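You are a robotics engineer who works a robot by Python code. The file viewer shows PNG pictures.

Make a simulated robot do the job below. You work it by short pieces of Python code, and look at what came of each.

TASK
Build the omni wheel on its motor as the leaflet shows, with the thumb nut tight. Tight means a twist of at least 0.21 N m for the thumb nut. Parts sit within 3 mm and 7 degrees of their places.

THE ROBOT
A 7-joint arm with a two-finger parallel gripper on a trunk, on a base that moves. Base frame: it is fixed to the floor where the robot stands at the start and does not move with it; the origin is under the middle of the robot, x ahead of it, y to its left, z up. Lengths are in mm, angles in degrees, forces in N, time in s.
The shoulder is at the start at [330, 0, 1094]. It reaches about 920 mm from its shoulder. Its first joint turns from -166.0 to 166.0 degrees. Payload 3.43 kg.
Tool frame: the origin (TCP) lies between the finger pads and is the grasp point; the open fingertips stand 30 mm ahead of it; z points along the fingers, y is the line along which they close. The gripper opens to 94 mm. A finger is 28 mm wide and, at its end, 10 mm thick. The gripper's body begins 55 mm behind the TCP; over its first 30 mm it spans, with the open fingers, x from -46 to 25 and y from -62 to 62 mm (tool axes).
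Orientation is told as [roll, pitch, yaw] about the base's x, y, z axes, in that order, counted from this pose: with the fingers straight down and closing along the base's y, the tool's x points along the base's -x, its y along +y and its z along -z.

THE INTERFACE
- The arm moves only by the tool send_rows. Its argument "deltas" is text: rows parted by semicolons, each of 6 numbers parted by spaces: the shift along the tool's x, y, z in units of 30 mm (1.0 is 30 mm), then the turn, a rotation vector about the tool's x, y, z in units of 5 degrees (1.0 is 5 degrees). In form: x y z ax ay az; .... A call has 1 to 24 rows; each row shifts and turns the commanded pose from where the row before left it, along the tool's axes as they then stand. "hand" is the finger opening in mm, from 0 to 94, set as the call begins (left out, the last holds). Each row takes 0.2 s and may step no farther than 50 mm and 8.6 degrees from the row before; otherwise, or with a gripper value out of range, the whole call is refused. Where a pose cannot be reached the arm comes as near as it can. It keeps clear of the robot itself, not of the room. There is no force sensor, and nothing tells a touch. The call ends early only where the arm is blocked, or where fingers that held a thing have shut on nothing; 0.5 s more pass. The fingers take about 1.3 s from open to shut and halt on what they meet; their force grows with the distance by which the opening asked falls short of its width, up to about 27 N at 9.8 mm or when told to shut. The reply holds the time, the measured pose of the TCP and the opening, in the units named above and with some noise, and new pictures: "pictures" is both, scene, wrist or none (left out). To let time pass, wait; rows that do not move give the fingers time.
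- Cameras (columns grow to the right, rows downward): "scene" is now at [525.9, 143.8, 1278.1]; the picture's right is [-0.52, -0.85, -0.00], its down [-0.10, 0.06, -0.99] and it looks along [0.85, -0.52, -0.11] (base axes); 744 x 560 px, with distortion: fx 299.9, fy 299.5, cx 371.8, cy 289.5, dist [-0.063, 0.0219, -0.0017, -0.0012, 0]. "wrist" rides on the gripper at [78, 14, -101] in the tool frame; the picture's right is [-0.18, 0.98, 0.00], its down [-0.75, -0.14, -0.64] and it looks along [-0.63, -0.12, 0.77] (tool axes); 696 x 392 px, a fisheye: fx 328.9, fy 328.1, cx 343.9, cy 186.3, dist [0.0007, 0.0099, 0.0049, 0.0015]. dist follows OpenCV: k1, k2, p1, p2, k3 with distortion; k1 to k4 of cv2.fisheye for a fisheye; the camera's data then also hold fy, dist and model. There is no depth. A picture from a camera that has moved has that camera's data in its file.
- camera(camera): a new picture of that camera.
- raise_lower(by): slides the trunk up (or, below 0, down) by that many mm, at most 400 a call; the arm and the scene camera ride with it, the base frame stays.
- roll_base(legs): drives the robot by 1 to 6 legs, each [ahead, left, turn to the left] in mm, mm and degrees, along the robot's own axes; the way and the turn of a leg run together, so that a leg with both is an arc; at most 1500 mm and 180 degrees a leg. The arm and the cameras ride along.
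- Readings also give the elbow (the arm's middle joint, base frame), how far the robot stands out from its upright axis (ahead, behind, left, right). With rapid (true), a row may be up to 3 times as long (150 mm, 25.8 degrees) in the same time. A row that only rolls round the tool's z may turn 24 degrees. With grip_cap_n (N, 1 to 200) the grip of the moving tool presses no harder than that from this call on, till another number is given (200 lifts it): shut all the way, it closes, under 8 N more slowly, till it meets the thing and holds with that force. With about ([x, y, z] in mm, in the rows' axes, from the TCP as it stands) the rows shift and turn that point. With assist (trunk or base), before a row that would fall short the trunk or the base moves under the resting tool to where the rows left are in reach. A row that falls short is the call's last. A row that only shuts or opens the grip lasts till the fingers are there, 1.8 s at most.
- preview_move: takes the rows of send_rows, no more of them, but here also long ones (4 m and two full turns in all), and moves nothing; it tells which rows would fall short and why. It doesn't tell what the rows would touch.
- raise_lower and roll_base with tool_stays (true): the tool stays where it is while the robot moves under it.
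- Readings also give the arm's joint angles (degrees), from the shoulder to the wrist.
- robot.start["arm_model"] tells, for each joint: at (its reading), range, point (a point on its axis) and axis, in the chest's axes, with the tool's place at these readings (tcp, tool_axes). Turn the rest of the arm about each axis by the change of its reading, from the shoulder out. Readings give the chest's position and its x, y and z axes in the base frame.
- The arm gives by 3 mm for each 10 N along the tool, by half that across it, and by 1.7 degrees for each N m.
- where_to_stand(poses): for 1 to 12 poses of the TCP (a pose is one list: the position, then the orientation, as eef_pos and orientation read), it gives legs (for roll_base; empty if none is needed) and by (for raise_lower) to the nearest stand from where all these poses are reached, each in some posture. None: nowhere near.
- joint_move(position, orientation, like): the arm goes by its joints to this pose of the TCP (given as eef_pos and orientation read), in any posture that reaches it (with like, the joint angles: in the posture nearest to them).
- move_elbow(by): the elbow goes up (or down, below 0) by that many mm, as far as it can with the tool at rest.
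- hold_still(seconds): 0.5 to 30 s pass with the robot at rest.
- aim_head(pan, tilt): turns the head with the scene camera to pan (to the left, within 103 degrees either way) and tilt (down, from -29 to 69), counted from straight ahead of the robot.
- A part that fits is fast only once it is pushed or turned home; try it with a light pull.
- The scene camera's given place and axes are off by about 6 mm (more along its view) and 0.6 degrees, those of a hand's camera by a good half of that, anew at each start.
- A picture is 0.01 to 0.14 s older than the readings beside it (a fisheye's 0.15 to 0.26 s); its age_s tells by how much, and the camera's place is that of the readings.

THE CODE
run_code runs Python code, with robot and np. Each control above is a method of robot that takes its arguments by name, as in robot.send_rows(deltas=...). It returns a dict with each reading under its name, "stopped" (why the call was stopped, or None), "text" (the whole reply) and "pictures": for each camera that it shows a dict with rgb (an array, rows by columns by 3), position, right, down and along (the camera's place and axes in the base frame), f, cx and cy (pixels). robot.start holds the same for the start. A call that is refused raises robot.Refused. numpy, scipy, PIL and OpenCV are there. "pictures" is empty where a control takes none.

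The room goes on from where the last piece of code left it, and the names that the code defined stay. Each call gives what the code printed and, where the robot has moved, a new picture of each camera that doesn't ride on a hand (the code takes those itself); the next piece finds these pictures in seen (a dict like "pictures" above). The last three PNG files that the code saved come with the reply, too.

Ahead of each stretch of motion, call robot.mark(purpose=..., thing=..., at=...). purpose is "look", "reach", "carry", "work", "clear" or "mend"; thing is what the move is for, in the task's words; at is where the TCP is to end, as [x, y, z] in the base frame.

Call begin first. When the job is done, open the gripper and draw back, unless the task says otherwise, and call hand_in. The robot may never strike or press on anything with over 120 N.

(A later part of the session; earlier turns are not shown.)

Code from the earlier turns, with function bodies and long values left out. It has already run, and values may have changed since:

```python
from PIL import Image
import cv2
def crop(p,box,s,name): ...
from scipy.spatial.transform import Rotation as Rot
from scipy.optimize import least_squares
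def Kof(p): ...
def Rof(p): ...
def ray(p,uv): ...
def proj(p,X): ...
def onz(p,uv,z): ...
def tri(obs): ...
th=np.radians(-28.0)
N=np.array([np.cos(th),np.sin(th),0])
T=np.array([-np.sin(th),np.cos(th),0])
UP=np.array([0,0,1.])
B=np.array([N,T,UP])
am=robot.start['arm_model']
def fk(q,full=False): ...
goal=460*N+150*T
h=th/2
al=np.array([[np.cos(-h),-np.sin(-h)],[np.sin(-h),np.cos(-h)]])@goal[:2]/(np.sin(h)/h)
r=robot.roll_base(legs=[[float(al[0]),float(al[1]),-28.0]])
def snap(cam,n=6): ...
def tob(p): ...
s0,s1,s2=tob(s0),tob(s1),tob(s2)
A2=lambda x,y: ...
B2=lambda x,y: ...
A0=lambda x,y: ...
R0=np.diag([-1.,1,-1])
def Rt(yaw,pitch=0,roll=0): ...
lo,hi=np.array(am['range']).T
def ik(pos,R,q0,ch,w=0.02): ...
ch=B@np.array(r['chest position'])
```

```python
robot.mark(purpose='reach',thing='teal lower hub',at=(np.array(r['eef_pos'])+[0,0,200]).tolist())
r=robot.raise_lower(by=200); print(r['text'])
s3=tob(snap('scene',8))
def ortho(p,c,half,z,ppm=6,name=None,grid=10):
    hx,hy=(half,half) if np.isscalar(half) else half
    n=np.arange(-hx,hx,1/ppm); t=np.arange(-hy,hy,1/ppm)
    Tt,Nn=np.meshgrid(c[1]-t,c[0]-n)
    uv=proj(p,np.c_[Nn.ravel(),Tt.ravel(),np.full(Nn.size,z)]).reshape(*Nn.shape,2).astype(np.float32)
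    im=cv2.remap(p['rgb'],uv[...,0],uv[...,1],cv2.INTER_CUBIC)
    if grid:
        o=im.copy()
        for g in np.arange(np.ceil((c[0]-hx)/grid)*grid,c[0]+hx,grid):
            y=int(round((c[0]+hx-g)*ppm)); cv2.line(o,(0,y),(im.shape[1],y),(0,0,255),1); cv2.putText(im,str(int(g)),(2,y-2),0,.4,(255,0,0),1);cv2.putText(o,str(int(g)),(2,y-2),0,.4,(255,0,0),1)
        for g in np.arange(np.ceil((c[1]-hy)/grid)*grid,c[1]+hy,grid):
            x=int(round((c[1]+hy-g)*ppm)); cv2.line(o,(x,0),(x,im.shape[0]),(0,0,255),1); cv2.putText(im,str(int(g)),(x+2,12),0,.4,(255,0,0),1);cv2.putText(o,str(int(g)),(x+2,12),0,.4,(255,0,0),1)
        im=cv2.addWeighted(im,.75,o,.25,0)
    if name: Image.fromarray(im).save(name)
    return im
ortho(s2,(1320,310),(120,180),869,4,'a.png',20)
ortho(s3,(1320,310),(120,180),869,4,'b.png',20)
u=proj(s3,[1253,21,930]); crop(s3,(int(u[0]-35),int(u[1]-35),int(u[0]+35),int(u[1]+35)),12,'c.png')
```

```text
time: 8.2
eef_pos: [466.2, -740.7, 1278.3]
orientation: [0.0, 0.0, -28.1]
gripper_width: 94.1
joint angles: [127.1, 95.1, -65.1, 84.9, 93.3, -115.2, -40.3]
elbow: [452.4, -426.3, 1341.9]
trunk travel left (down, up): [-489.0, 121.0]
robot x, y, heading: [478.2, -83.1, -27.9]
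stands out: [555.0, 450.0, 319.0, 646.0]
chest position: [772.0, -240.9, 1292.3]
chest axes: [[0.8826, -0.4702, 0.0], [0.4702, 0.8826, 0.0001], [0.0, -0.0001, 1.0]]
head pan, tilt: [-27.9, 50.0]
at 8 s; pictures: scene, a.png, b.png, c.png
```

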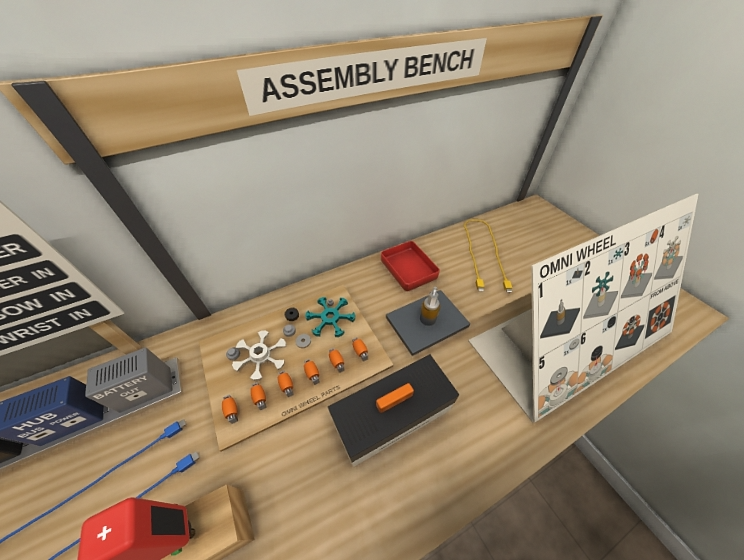

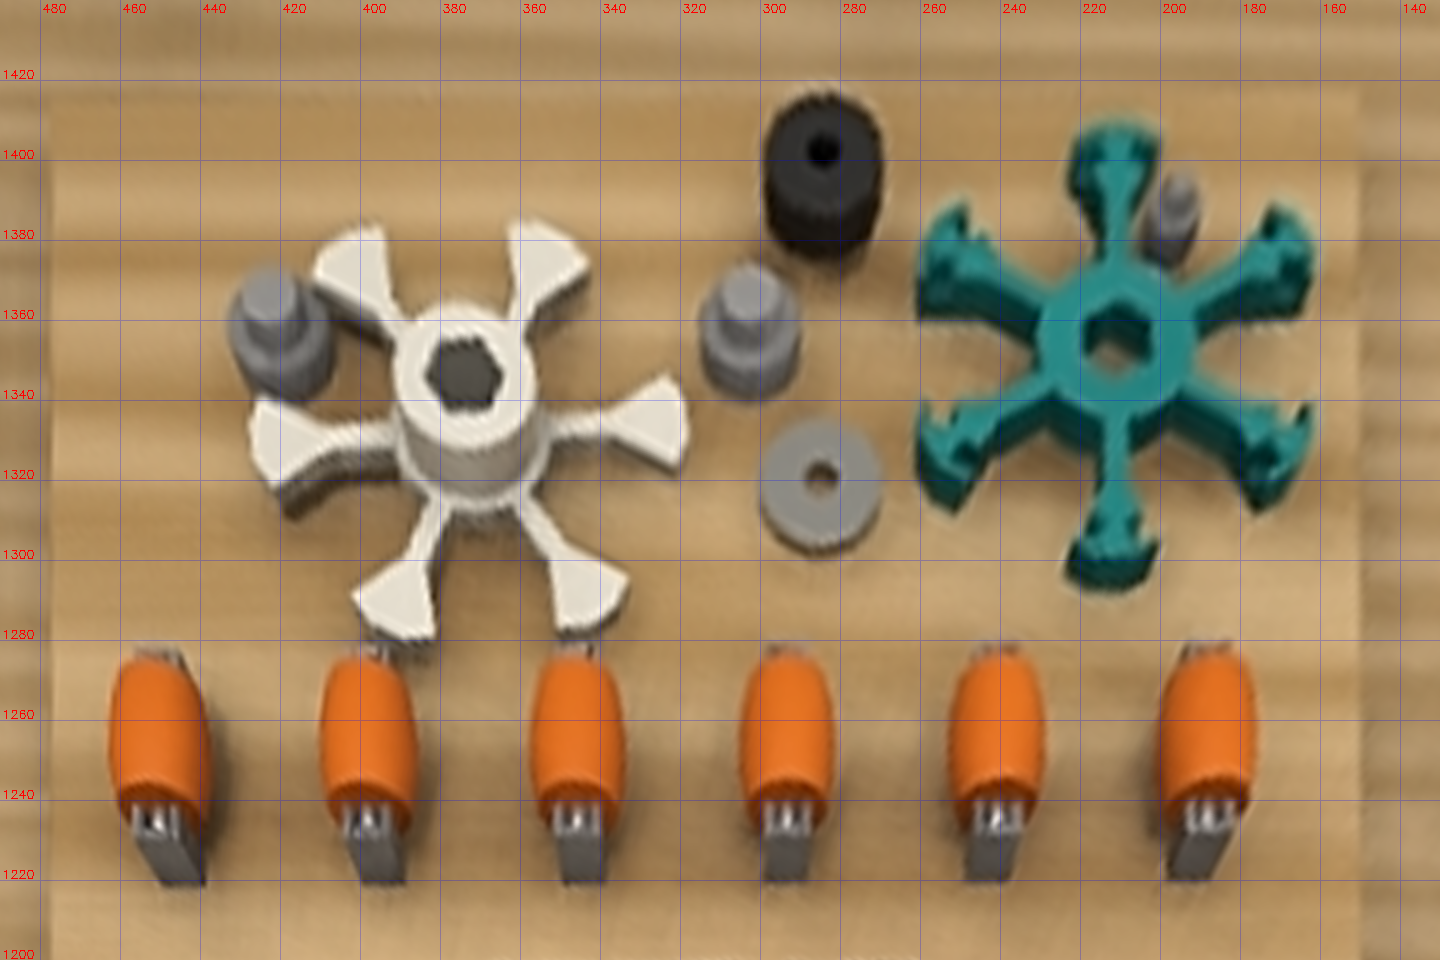

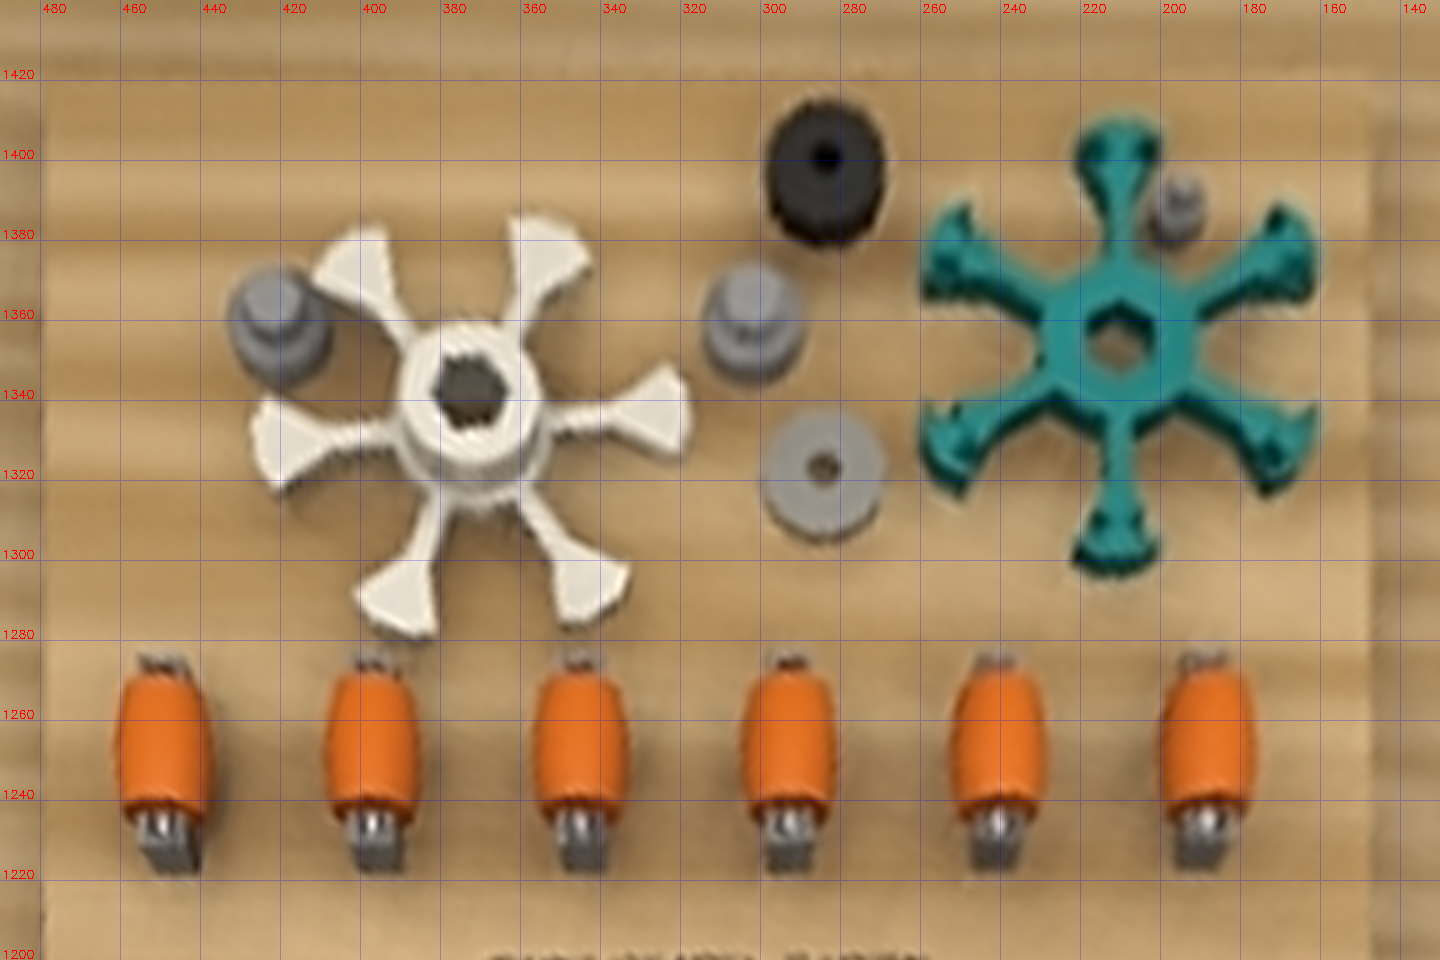

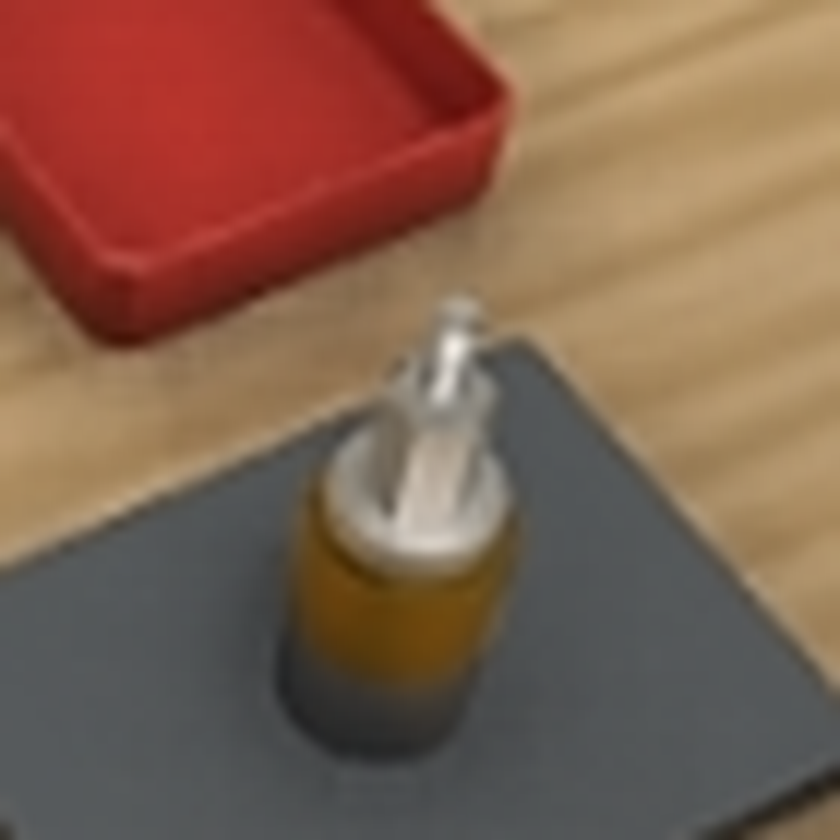

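```python
print('beam',tri([(s0,(392,252)),(s3,(237,70))]),tri([(s0,(511,268)),(s3,(479,77))]))
from scipy.interpolate import CubicSpline, PchipInterpolator
from scipy.spatial.transform import Slerp
RB=B.T
def pose_of(r):
    o=r['orientation']; return B@np.array(r['eef_pos'],float), B@Rot.from_euler('xyz',o,degrees=True).as_matrix()@R0
def ypr(R): return Rot.from_matrix(R@R0).as_euler('xyz',degrees=True)
def mark(purpose,thing,at): robot.mark(purpose=purpose,thing=thing,at=[round(float(v),1) for v in RB@np.array(at,float)])
def rows_of(P0,Ra,poses):
    out=[]
    for P,R in poses:
        d=Ra.T@(P-P0)/30; a=np.degrees(Rot.from_matrix(Ra.T@R).as_rotvec())/5
        out.append(' '.join('%.5f'%v for v in np.r_[d,a])); P0,Ra=P,R
    return '; '.join(out)
def path(P0,Ra,pts,Rb=None,v=40,w=8,rad=40,rspan=(0,1),nmin=1):
    # polyline with rounded corners, eased at both ends
    pts=[np.array(P0,float)]+[np.array(q,float) for q in pts]; Rb=Ra if Rb is None else Rb
    C=[pts[0]]
    for i in range(1,len(pts)-1):
        a,b,c=pts[i-1:i+2]; la,lc=np.linalg.norm(a-b),np.linalg.norm(c-b)
        rr=rad[i-1] if not np.isscalar(rad) else rad
        ra,rc=rr if not np.isscalar(rr) else (rr,rr)
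        u=b+(a-b)/la*min(ra,la*(.5 if i>1 else 1)); x=b+(c-b)/lc*min(rc,lc*(.5 if i<len(pts)-2 else 1))
        for s in np.linspace(0,1,15): C.append((1-s)**2*u+2*s*(1-s)*b+s*s*x)
    C.append(pts[-1]); C=np.array(C); S=np.r_[0,np.cumsum(np.linalg.norm(np.diff(C,axis=0),axis=1)+1e-9)]; L=S[-1]
    rv=Rot.from_matrix(Ra.T@Rb).as_rotvec(); ang=np.degrees(np.linalg.norm(rv))
    for n in range(nmin,200):
        wt=np.minimum(1,np.minimum(np.arange(n)+.7,n-np.arange(n)-.4)/2.2); f=np.cumsum(wt)/wt.sum()
        g=np.clip((f-rspan[0])/(rspan[1]-rspan[0]),0,1)
        if np.diff(np.r_[0,f]).max()*L<=v and np.diff(np.r_[0,g]).max()*ang<=w: break
    return [(np.array([np.interp(a*L,S,C[:,k]) for k in range(3)]),Ra@Rot.from_rotvec(rv*b).as_matrix()) for a,b in zip(f,g)]
cmd=list(pose_of(r)); LOG=[]
def report(r):
    P,R=pose_of(r)
    print('t',r['time'],'P',P,'rpy',ypr(R),'| err',P-cmd[0],ypr(R)-ypr(cmd[1]),'grip',r['gripper_width'],'stop',r['stopped'])
    print('   q',r['joint angles'],'elbow',(B@np.array(r['elbow'])).round(),'chest',B@np.array(r['chest position']))
def send(poses,**kw):
    global r
    for i in range(0,len(poses),24):
        ps=poses[i:i+24]
        r=robot.send_rows(deltas=rows_of(cmd[0],cmd[1],ps),**kw)
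        cmd[0],cmd[1]=ps[-1]; LOG.append((r,cmd[0].copy(),cmd[1].copy())); report(r)
        if r['stopped']: print(r['text']); raise RuntimeError('stopped: '+str(r['stopped']))
    return r
def go(pts,R=None,v=40,w=8,rad=40,rspan=(0,1),nmin=1,**kw):
    if np.isscalar(pts[0]): pts=[pts]
    return send(path(cmd[0],cmd[1],pts,R,v,w,rad,rspan,nmin),**kw)
ps=path(cmd[0],cmd[1],[(1150,-200,1278),(1255,15,1230),(1255,25,1090)],Rt(0),v=45,rad=120)
print(len(ps),np.array([p_[0] for p_ in ps]).round())
print(robot.preview_move(deltas=rows_of(cmd[0],cmd[1],ps))['text'])
```

```text
beam (array([1512.54,  236.41, 1290.08]), [array([-0.7,  0. ]), array([ 1.8, -0.2])]) (array([1513.  , -231.07, 1228.72]), [array([-0.3,  0.4]), array([ 0.6, -0.8])])
20 [[ 771. -428. 1278.]
 [ 801. -410. 1278.]
 [ 839. -387. 1278.]
 [ 877. -365. 1278.]
 [ 915. -342. 1278.]
 [ 952. -319. 1278.]
 [ 990. -296. 1278.]
 [1028. -273. 1278.]
 [1066. -250. 1278.]
 [1101. -223. 1276.]
 [1133. -193. 1273.]
 [1162. -160. 1267.]
 [1186. -123. 1261.]
 [1206.  -85. 1252.]
 [1224.  -47. 1238.]
 [1240.  -15. 1212.]
 [1250.    8. 1176.]
 [1254.   21. 1134.]
 [1255.   24. 1102.]
 [1255.   25. 1090.]]
every row is in reach
at 8 s; pictures: scene
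```

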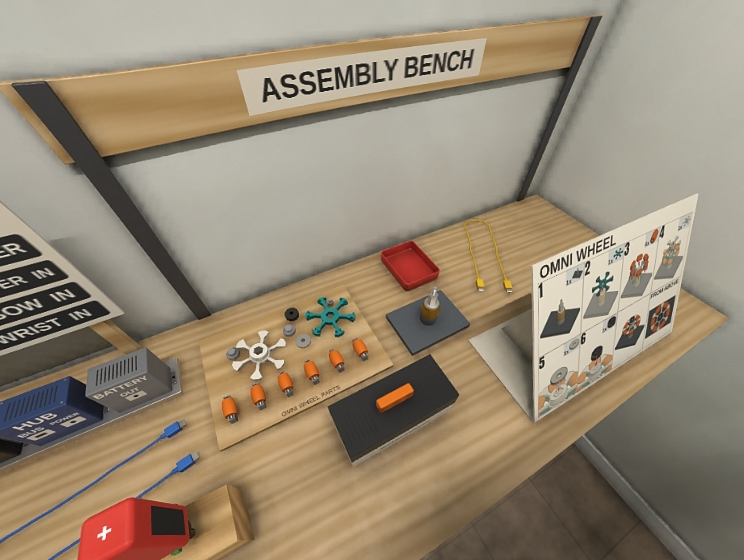

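```python
mark('reach','teal lower hub',(1255,25,1090))
send(ps,hand=76)
def state(n=1):
    return r
W={}
def wsnap(key,n=6):
    q=tob(snap('wrist',n)); q['P'],q['R']=pose_of(r); q['cmd']=(cmd[0].copy(),cmd[1].copy()); q['grip']=r['gripper_width']; q['q']=np.array(r['joint angles']); W[key]=q; return q
q=wsnap('m1')
print(q['position'],q['R'].T@(q['position']-q['P']),(q['R'].T@Rof(q)).round(4).tolist())
x=robot.camera(camera='wrist'); print(x.keys(), x['pictures']['wrist']['position'].tolist(),x['pictures']['wrist']['right'].tolist(),x['pictures']['wrist']['age_s'])
x=robot.camera(camera='wrist'); print(x['pictures']['wrist']['position'].tolist(),x['pictures']['wrist']['right'].tolist())
crop(q,(0,0,696,392),2,'a.png')
```

```text
t 13.1 P [1255.57   25.55 1091.4 ] rpy [ 0.   0.  -0.1] | err [0.57 0.55 1.4 ] [ 0.   0.  -0.1] grip 76.2 stop None
   q [65.9, 99.9, -96.7, 119.6, 95.4, -79.3, 52.6] elbow [ 977. -171. 1357.] chest [ 795.47  148.99 1293.6 ]
[1177.12   39.33 1194.9 ] [  78.48   13.64 -103.5 ] [[-0.184, -0.7533, -0.6314], [0.9829, -0.1414, -0.1177], [-0.0007, -0.6423, 0.7665]]
dict_keys(['stopped', 'text', 'taken', 'pictures']) [1057.8, -517.9, 1194.9] [0.6252, 0.7804, 0.0007] 0.224
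[1057.8, -517.9, 1194.9] [0.6252, 0.7804, 0.0007]
at 13 s; pictures: scene, a.png
```

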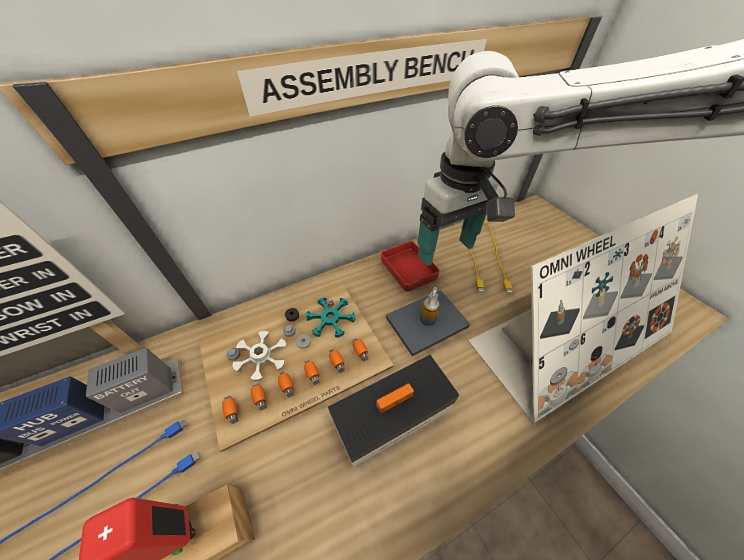

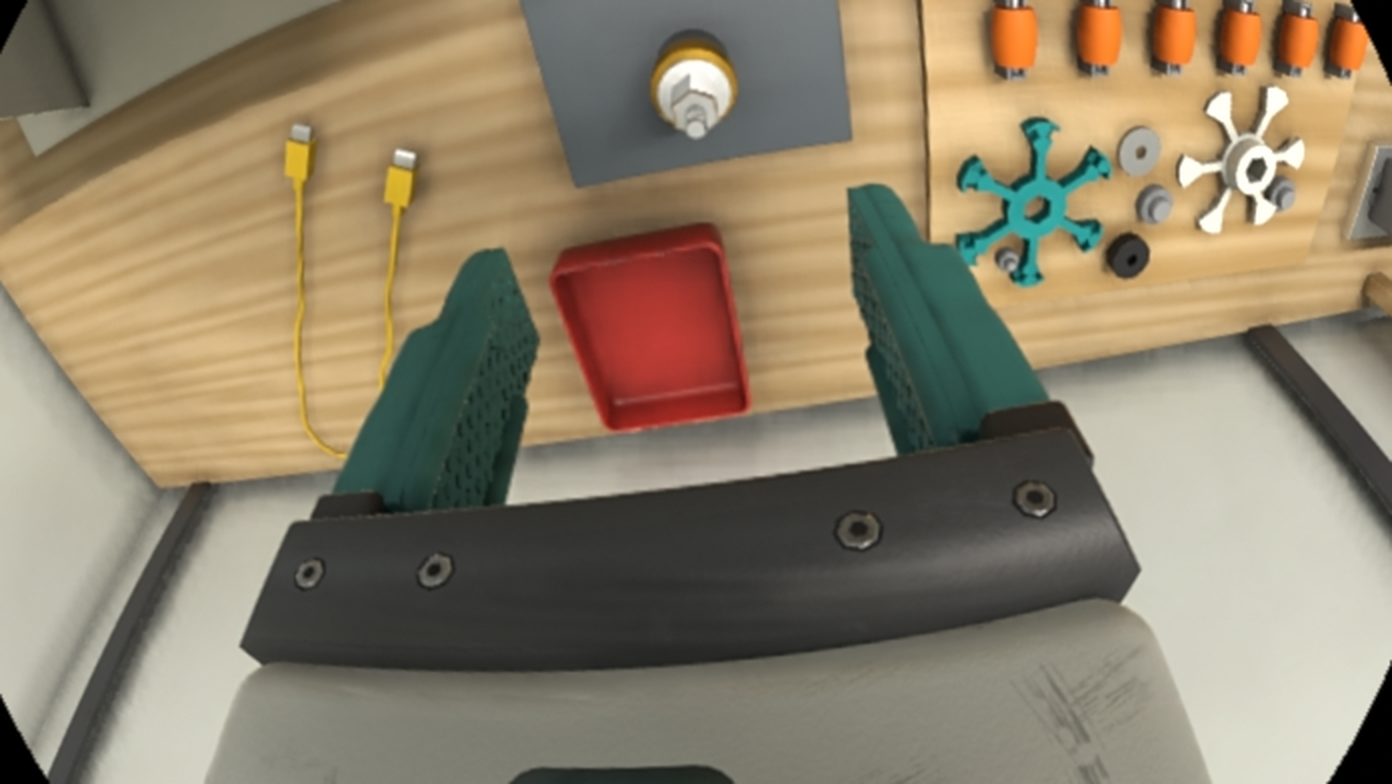

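```python
for i in range(2):
    r=robot.hold_still(seconds=0.5); report(r)
    x=tob(robot.camera(camera='wrist')['pictures']['wrist']); print(x['position'])
s4=tob(snap('scene',6)); print(s2['position'],s3['position'],s4['position'])
q=wsnap('m1b')
print(np.abs(q['rgbf']-W['m1']['rgbf']).mean(), cv2.phaseCorrelate(q['rgbf'][0:100,260:430,1].copy(),W['m1']['rgbf'][0:100,260:430,1].copy()))
crop(s4,(400,150,530,280),8,'a.png')
crop(q,(307,5,387,85),12,'b.png')
```

```text
t 13.6 P [1255.57   25.55 1091.5 ] rpy [ 0.   0.  -0.1] | err [0.57 0.55 1.5 ] [ 0.   0.  -0.1] grip 76.2 stop None
   q [65.9, 99.9, -96.7, 119.6, 95.5, -79.4, 52.6] elbow [ 977. -171. 1357.] chest [ 795.47  148.99 1293.6 ]
[1177.17   39.24 1194.9 ]
t 14.1 P [1255.71   25.51 1091.5 ] rpy [ 0.   0.  -0.1] | err [0.71 0.51 1.5 ] [ 0.   0.  -0.1] grip 76.2 stop None
   q [65.9, 99.9, -96.7, 119.6, 95.5, -79.4, 52.6] elbow [ 977. -171. 1357.] chest [ 795.47  148.99 1293.6 ]
[1177.17   39.24 1194.9 ]
[ 977.76  306.06 1206.9 ] [ 977.58  306.19 1405.4 ] [ 977.76  306.28 1406.7 ]
1.4803265 ((-1.1465288296703875, 0.110615693812953), 0.9167648853196038)
at 14 s; pictures: scene, a.png, b.png
```

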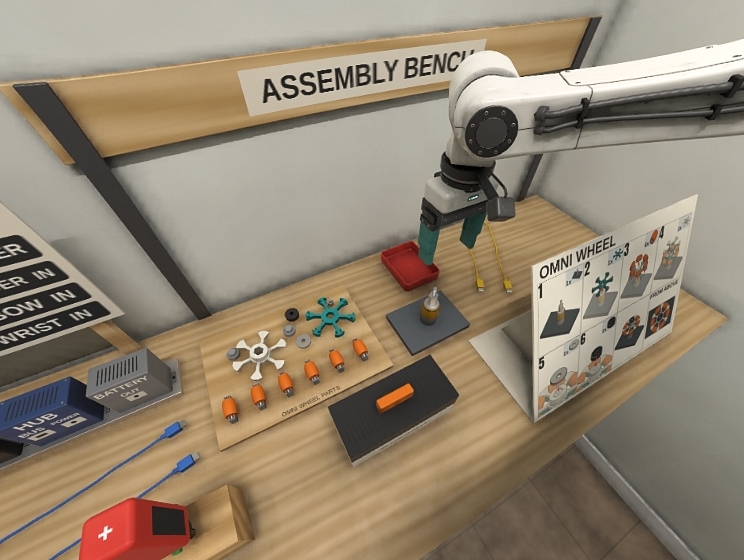

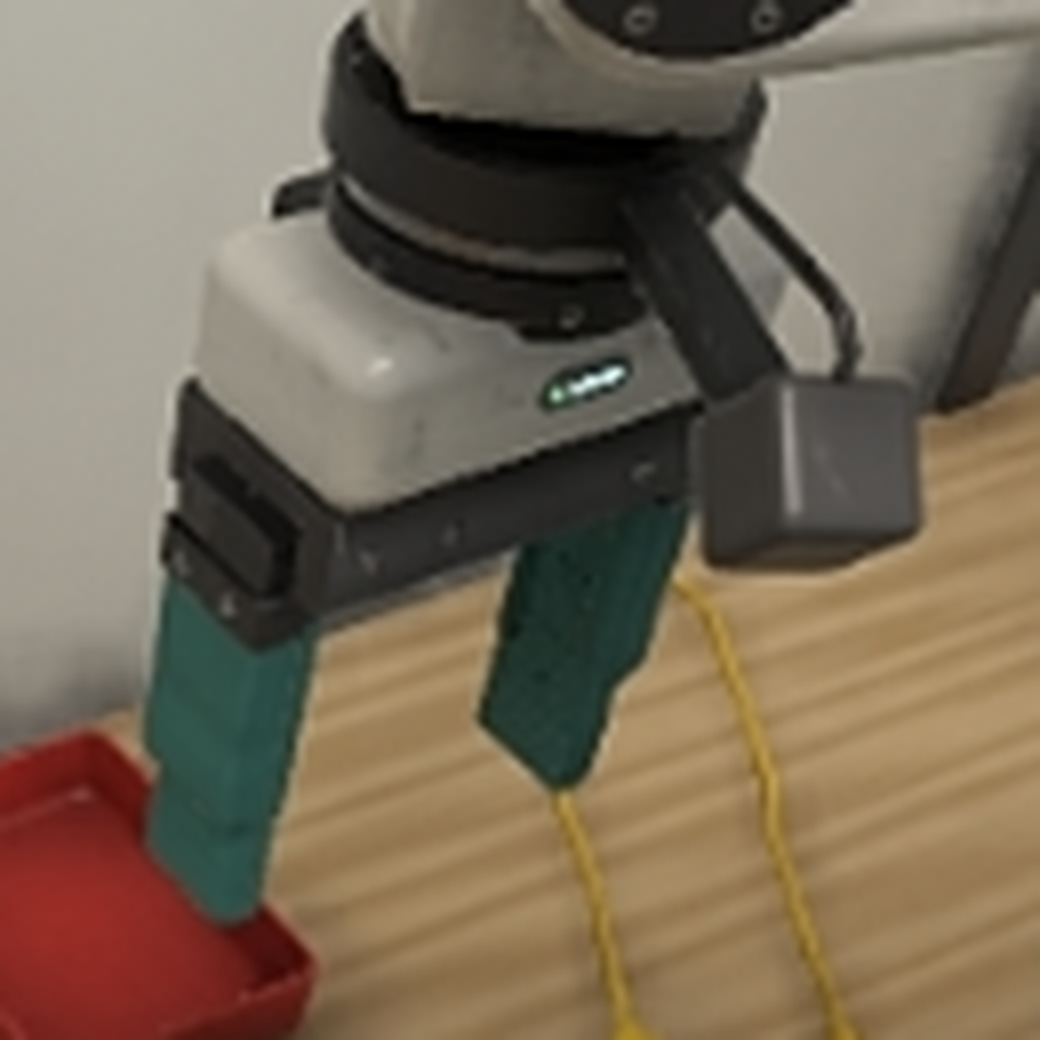

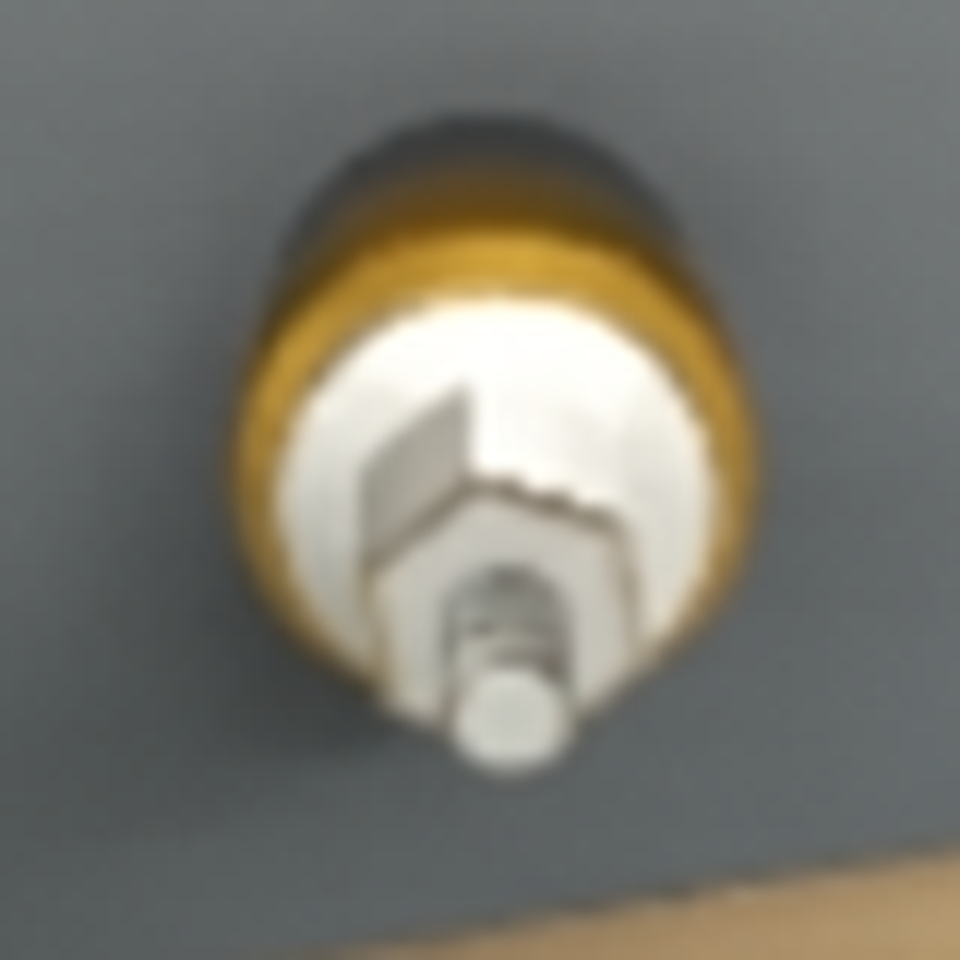

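```python
import time
def go(pts,R=None,v=40,w=8,rad=40,rspan=(0,1),nmin=1,settle=2,**kw):
    if np.isscalar(pts[0]): pts=[pts]
    ps=path(cmd[0],cmd[1],pts,R,v,w,rad,rspan,nmin)
    return send(ps+[ps[-1]]*settle,**kw)
def wsnap(key,n=5):
    time.sleep(0.3)
    q=tob(snap('wrist',n)); q['P'],q['R']=pose_of(r); q['cmd']=(cmd[0].copy(),cmd[1].copy()); q['grip']=r['gripper_width']; q['q']=np.array(r['joint angles']); q['chest']=B@np.array(r['chest position']); W[key]=q
    print('  ',key,'cam',q['position'],'in tool',q['R'].T@(q['position']-q['P']),'in cmd',cmd[1].T@(q['position']-cmd[0]),'fk',fk(q['q'])[0]+q['chest']-q['P'])
    return q
mark('reach','teal lower hub',(1357,210,950))
go((1272,50,1030),Rt(0)); q=wsnap('m2'); crop(q,(0,0,696,392),2,'a.png')
go((1320,135,1000),Rt(-.5)); q=wsnap('m3'); crop(q,(0,0,696,392),2,'b.png')
go((1357,210,950),Rt(-1)); q=wsnap('t1'); crop(q,(0,0,696,392),2,'c.png')
```

```text
t 15.0 P [1272.44   50.48 1033.1 ] rpy [ 0.   0.1 -0.1] | err [0.44 0.48 3.1 ] [ 0.   0.1 -0.1] grip 76.2 stop None
   q [60.4, 94.8, -103.1, 116.4, 88.5, -76.1, 55.6] elbow [1007. -152. 1316.] chest [ 795.38  148.94 1294.  ]
   m2 cam [1194.19   65.17 1133.4 ] in tool [  78.45   14.54 -100.16] in cmd [  77.81   15.17 -103.4 ] fk [ 2.12  0.43 -1.06]
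t 16.4 P [1320.76  135.98 1001.3 ] rpy [-0.1  0.2 -0.6] | err [0.76 0.98 1.3 ] [-0.1  0.2 -0.1] grip 76.2 stop None
   q [46.0, 91.1, -104.8, 106.8, 86.8, -75.6, 61.6] elbow [1077.  -93. 1292.] chest [ 793.41  148.8  1293.9 ]
   m3 cam [1243.57  151.   1102.5 ] in tool [  77.69   14.04 -100.95] in cmd [  76.56   15.33 -102.5 ] fk [-0.84 -0.05  0.92]
t 17.9 P [1355.28  211.64  951.9 ] rpy [ 0.   0.3 -1. ] | err [-1.72  1.64  1.9 ] [ 0.   0.3 -0. ] grip 76.2 stop None
   q [33.0, 85.9, -107.1, 94.6, 84.5, -73.4, 64.0] elbow [1123.  -25. 1253.] chest [ 793.96  148.41 1291.6 ]
   t1 cam [1279.75  226.75 1054.2 ] in tool [  76.32   13.79 -101.9 ] in cmd [  77.53   15.4  -104.2 ] fk [ 0.33 -0.37 -0.67]
at 18 s; pictures: scene, a.png, b.png, c.png
```

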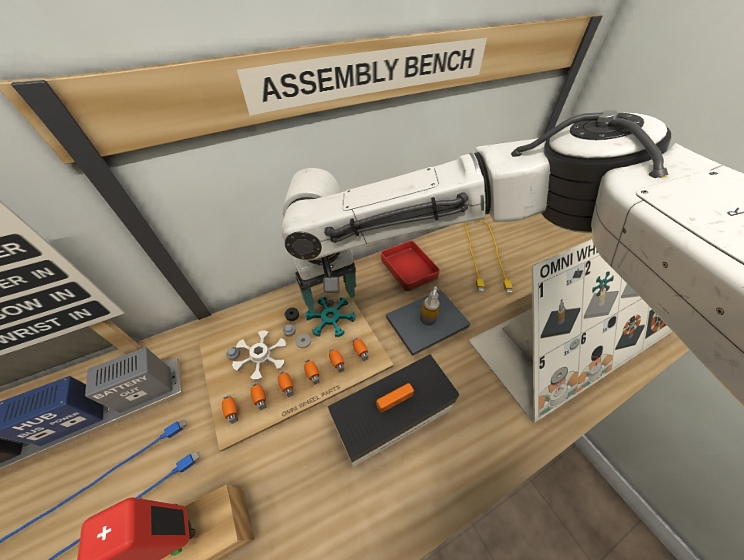

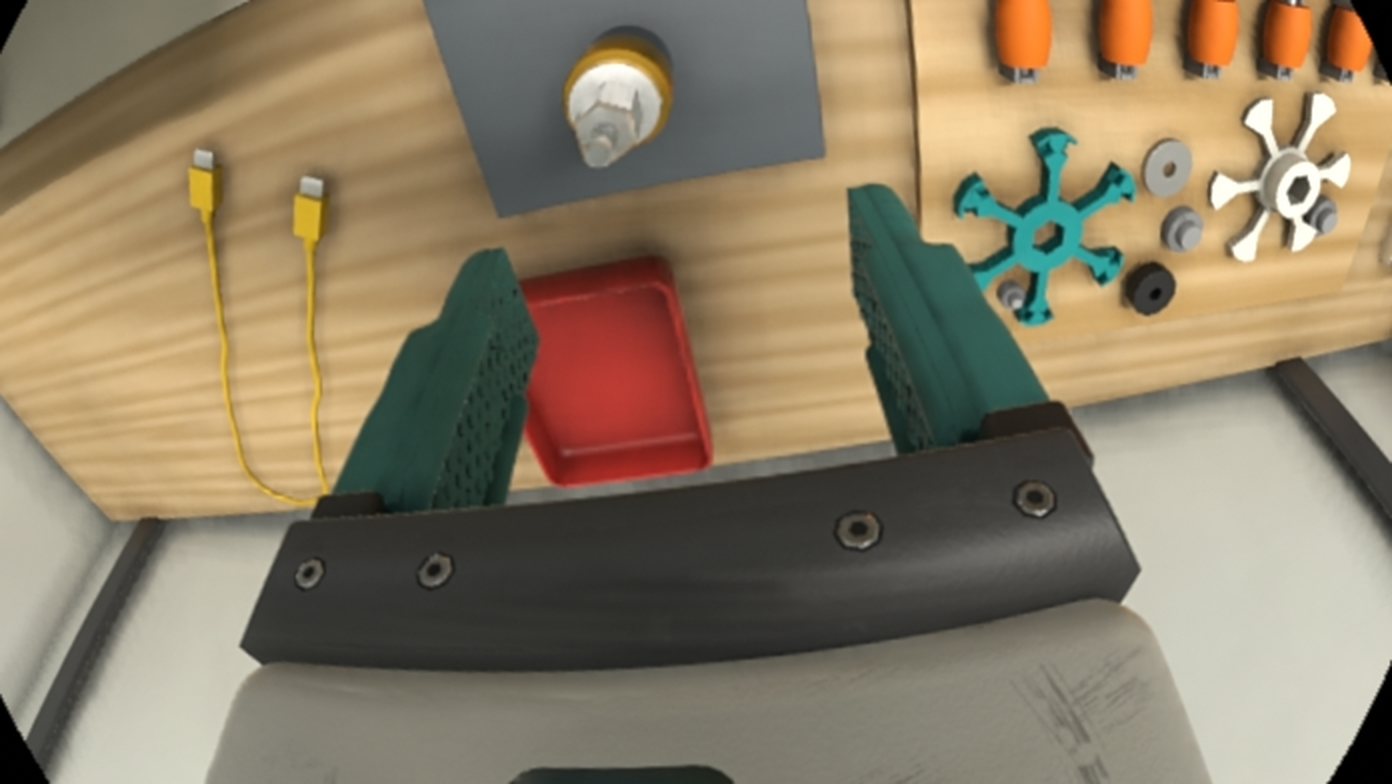

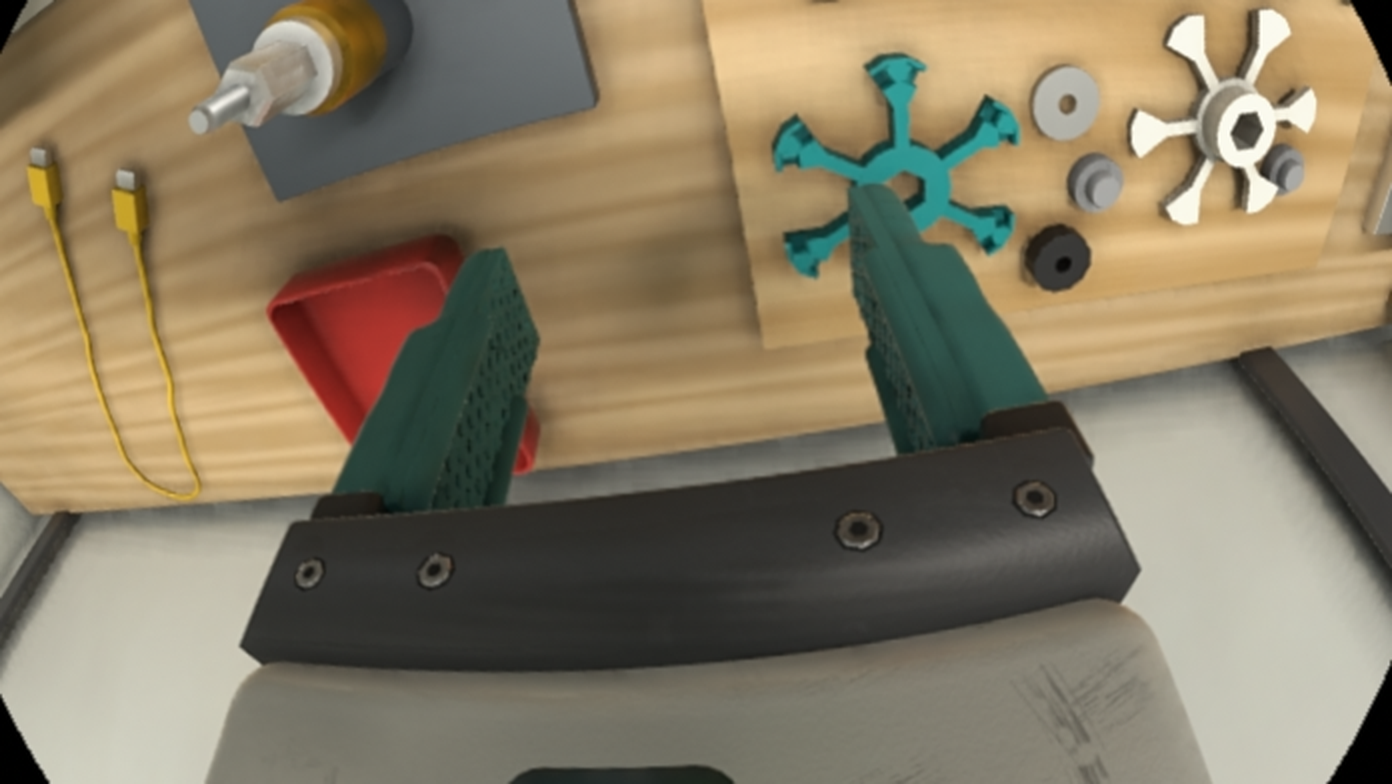

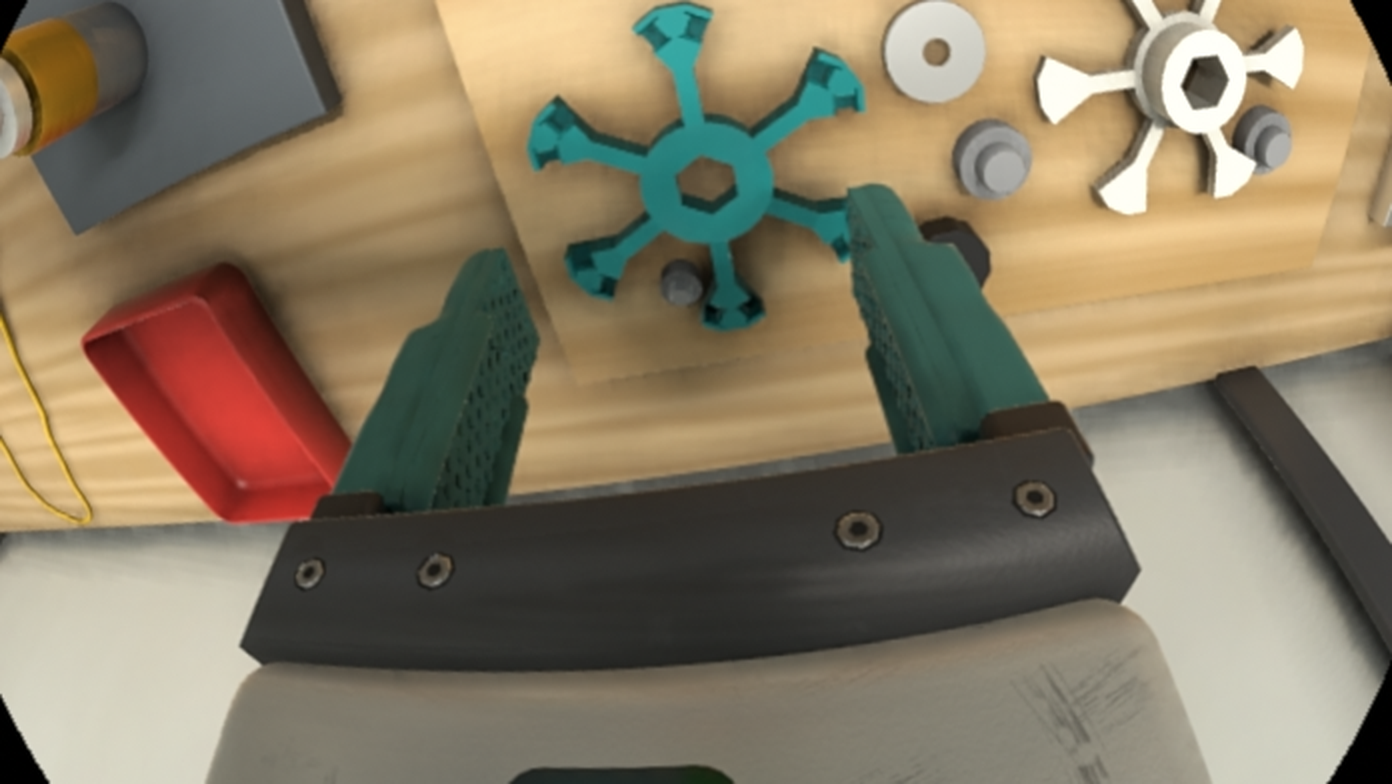

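```python
H=lambda x,y:np.array([x/2-.5,y/2-.5])
F={'washer':{'m1b':(1141,151),'m2':(1168,168),'m3':(1066.5,102.5),'t1':(935.5,51)},
'teal':{'m1b':(1037,208),'m2':(1047,235),'t1':(706,184)},
'white':{'m1b':(1257,171),'m2':(1298,188),'m3':(1247,130),'t1':(1206,81)},
'nut':{'m1b':(1132,260),'m2':(1155,294),'m3':(1063,264)},
'plateBR':{'m1b':(580,187),'m2':(500,217),'m3':(279,200),'t1':(78,235)},
'plateBL':{'m1b':(852,140),'m2':(824,156),'m3':(594,104),'t1':(327,113)},
'stud':{'m1b':(699,129),'m2':(598,153),'m3':(200,120)},
'post1':{'m2':(1186,234),'m3':(1102,189),'t1':(1001,171)},
}
for k,v in F.items(): print(k,*tri([(W[a],H(*b)) for a,b in v.items()]))
for k in W: print(k,ypr(Rof(W[k])@(W['m1']['R'].T@Rof(W['m1'])).T),ypr(W[k]['R']))
crop(W['t1'],(255,0,445,175),7,'a.png')
im=np.hstack([W['t1']['rgb'][110:270,160:280],W['t1']['rgb'][80:240,410:530]]); crop(im,(0,0,240,160),6,'b.png')
crop(W['m3'],(85,0,215,80),10,'c.png')
```

```text
washer [1329.36  291.52  859.65] [array([-0.6, -0.1]), array([0.1, 0.6]), array([ 0.9, -0.6]), array([-0.2, -0. ])]
teal [1358.93  215.39  866.82] [array([-0. , -0.3]), array([-0.1,  0.9]), array([ 0.1, -0.8])]
white [1340.55  388.07  870.66] [array([-0.6, -1. ]), array([-0. ,  1.2]), array([ 1.2, -0.6]), array([-0.4,  0.8])]
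nut [1397.42  286.91  877.  ] [array([-0.2, -0.4]), array([-0.1,  0.9]), array([ 0.4, -0.5])]
plateBR [1304.96  -44.04  867.84] [array([ 0.3, -1.1]), array([-0.3, -0.2]), array([0. , 1.1]), array([0.1, 0.5])]
plateBL [1304.72  103.33  865.38] [array([ 0.2, -0.9]), array([-0.4,  0.2]), array([0.4, 0.9]), array([-0.3,  0.1])]
stud [1250.83   29.57  970.69] [array([ 0.7, -1.7]), array([-1.1,  1.8]), array([0.3, 0.5])]
post1 [1371.27  313.39  860.31] [array([-0.5,  1.1]), array([ 0.6, -0.3]), array([ 0. , -1.4])]
m1 [-0.   0.  -0.1] [ 0.   0.  -0.1]
m1b [-0.   0.  -0.1] [ 0.   0.  -0.1]
m2 [-0.12 -0.   -0.02] [ 0.   0.1 -0.1]
m3 [-0.11  0.2  -0.56] [-0.1  0.2 -0.6]
t1 [-0.15  0.21 -1.05] [ 0.   0.3 -1. ]
at 18 s; pictures: a.png, b.png, c.png
```

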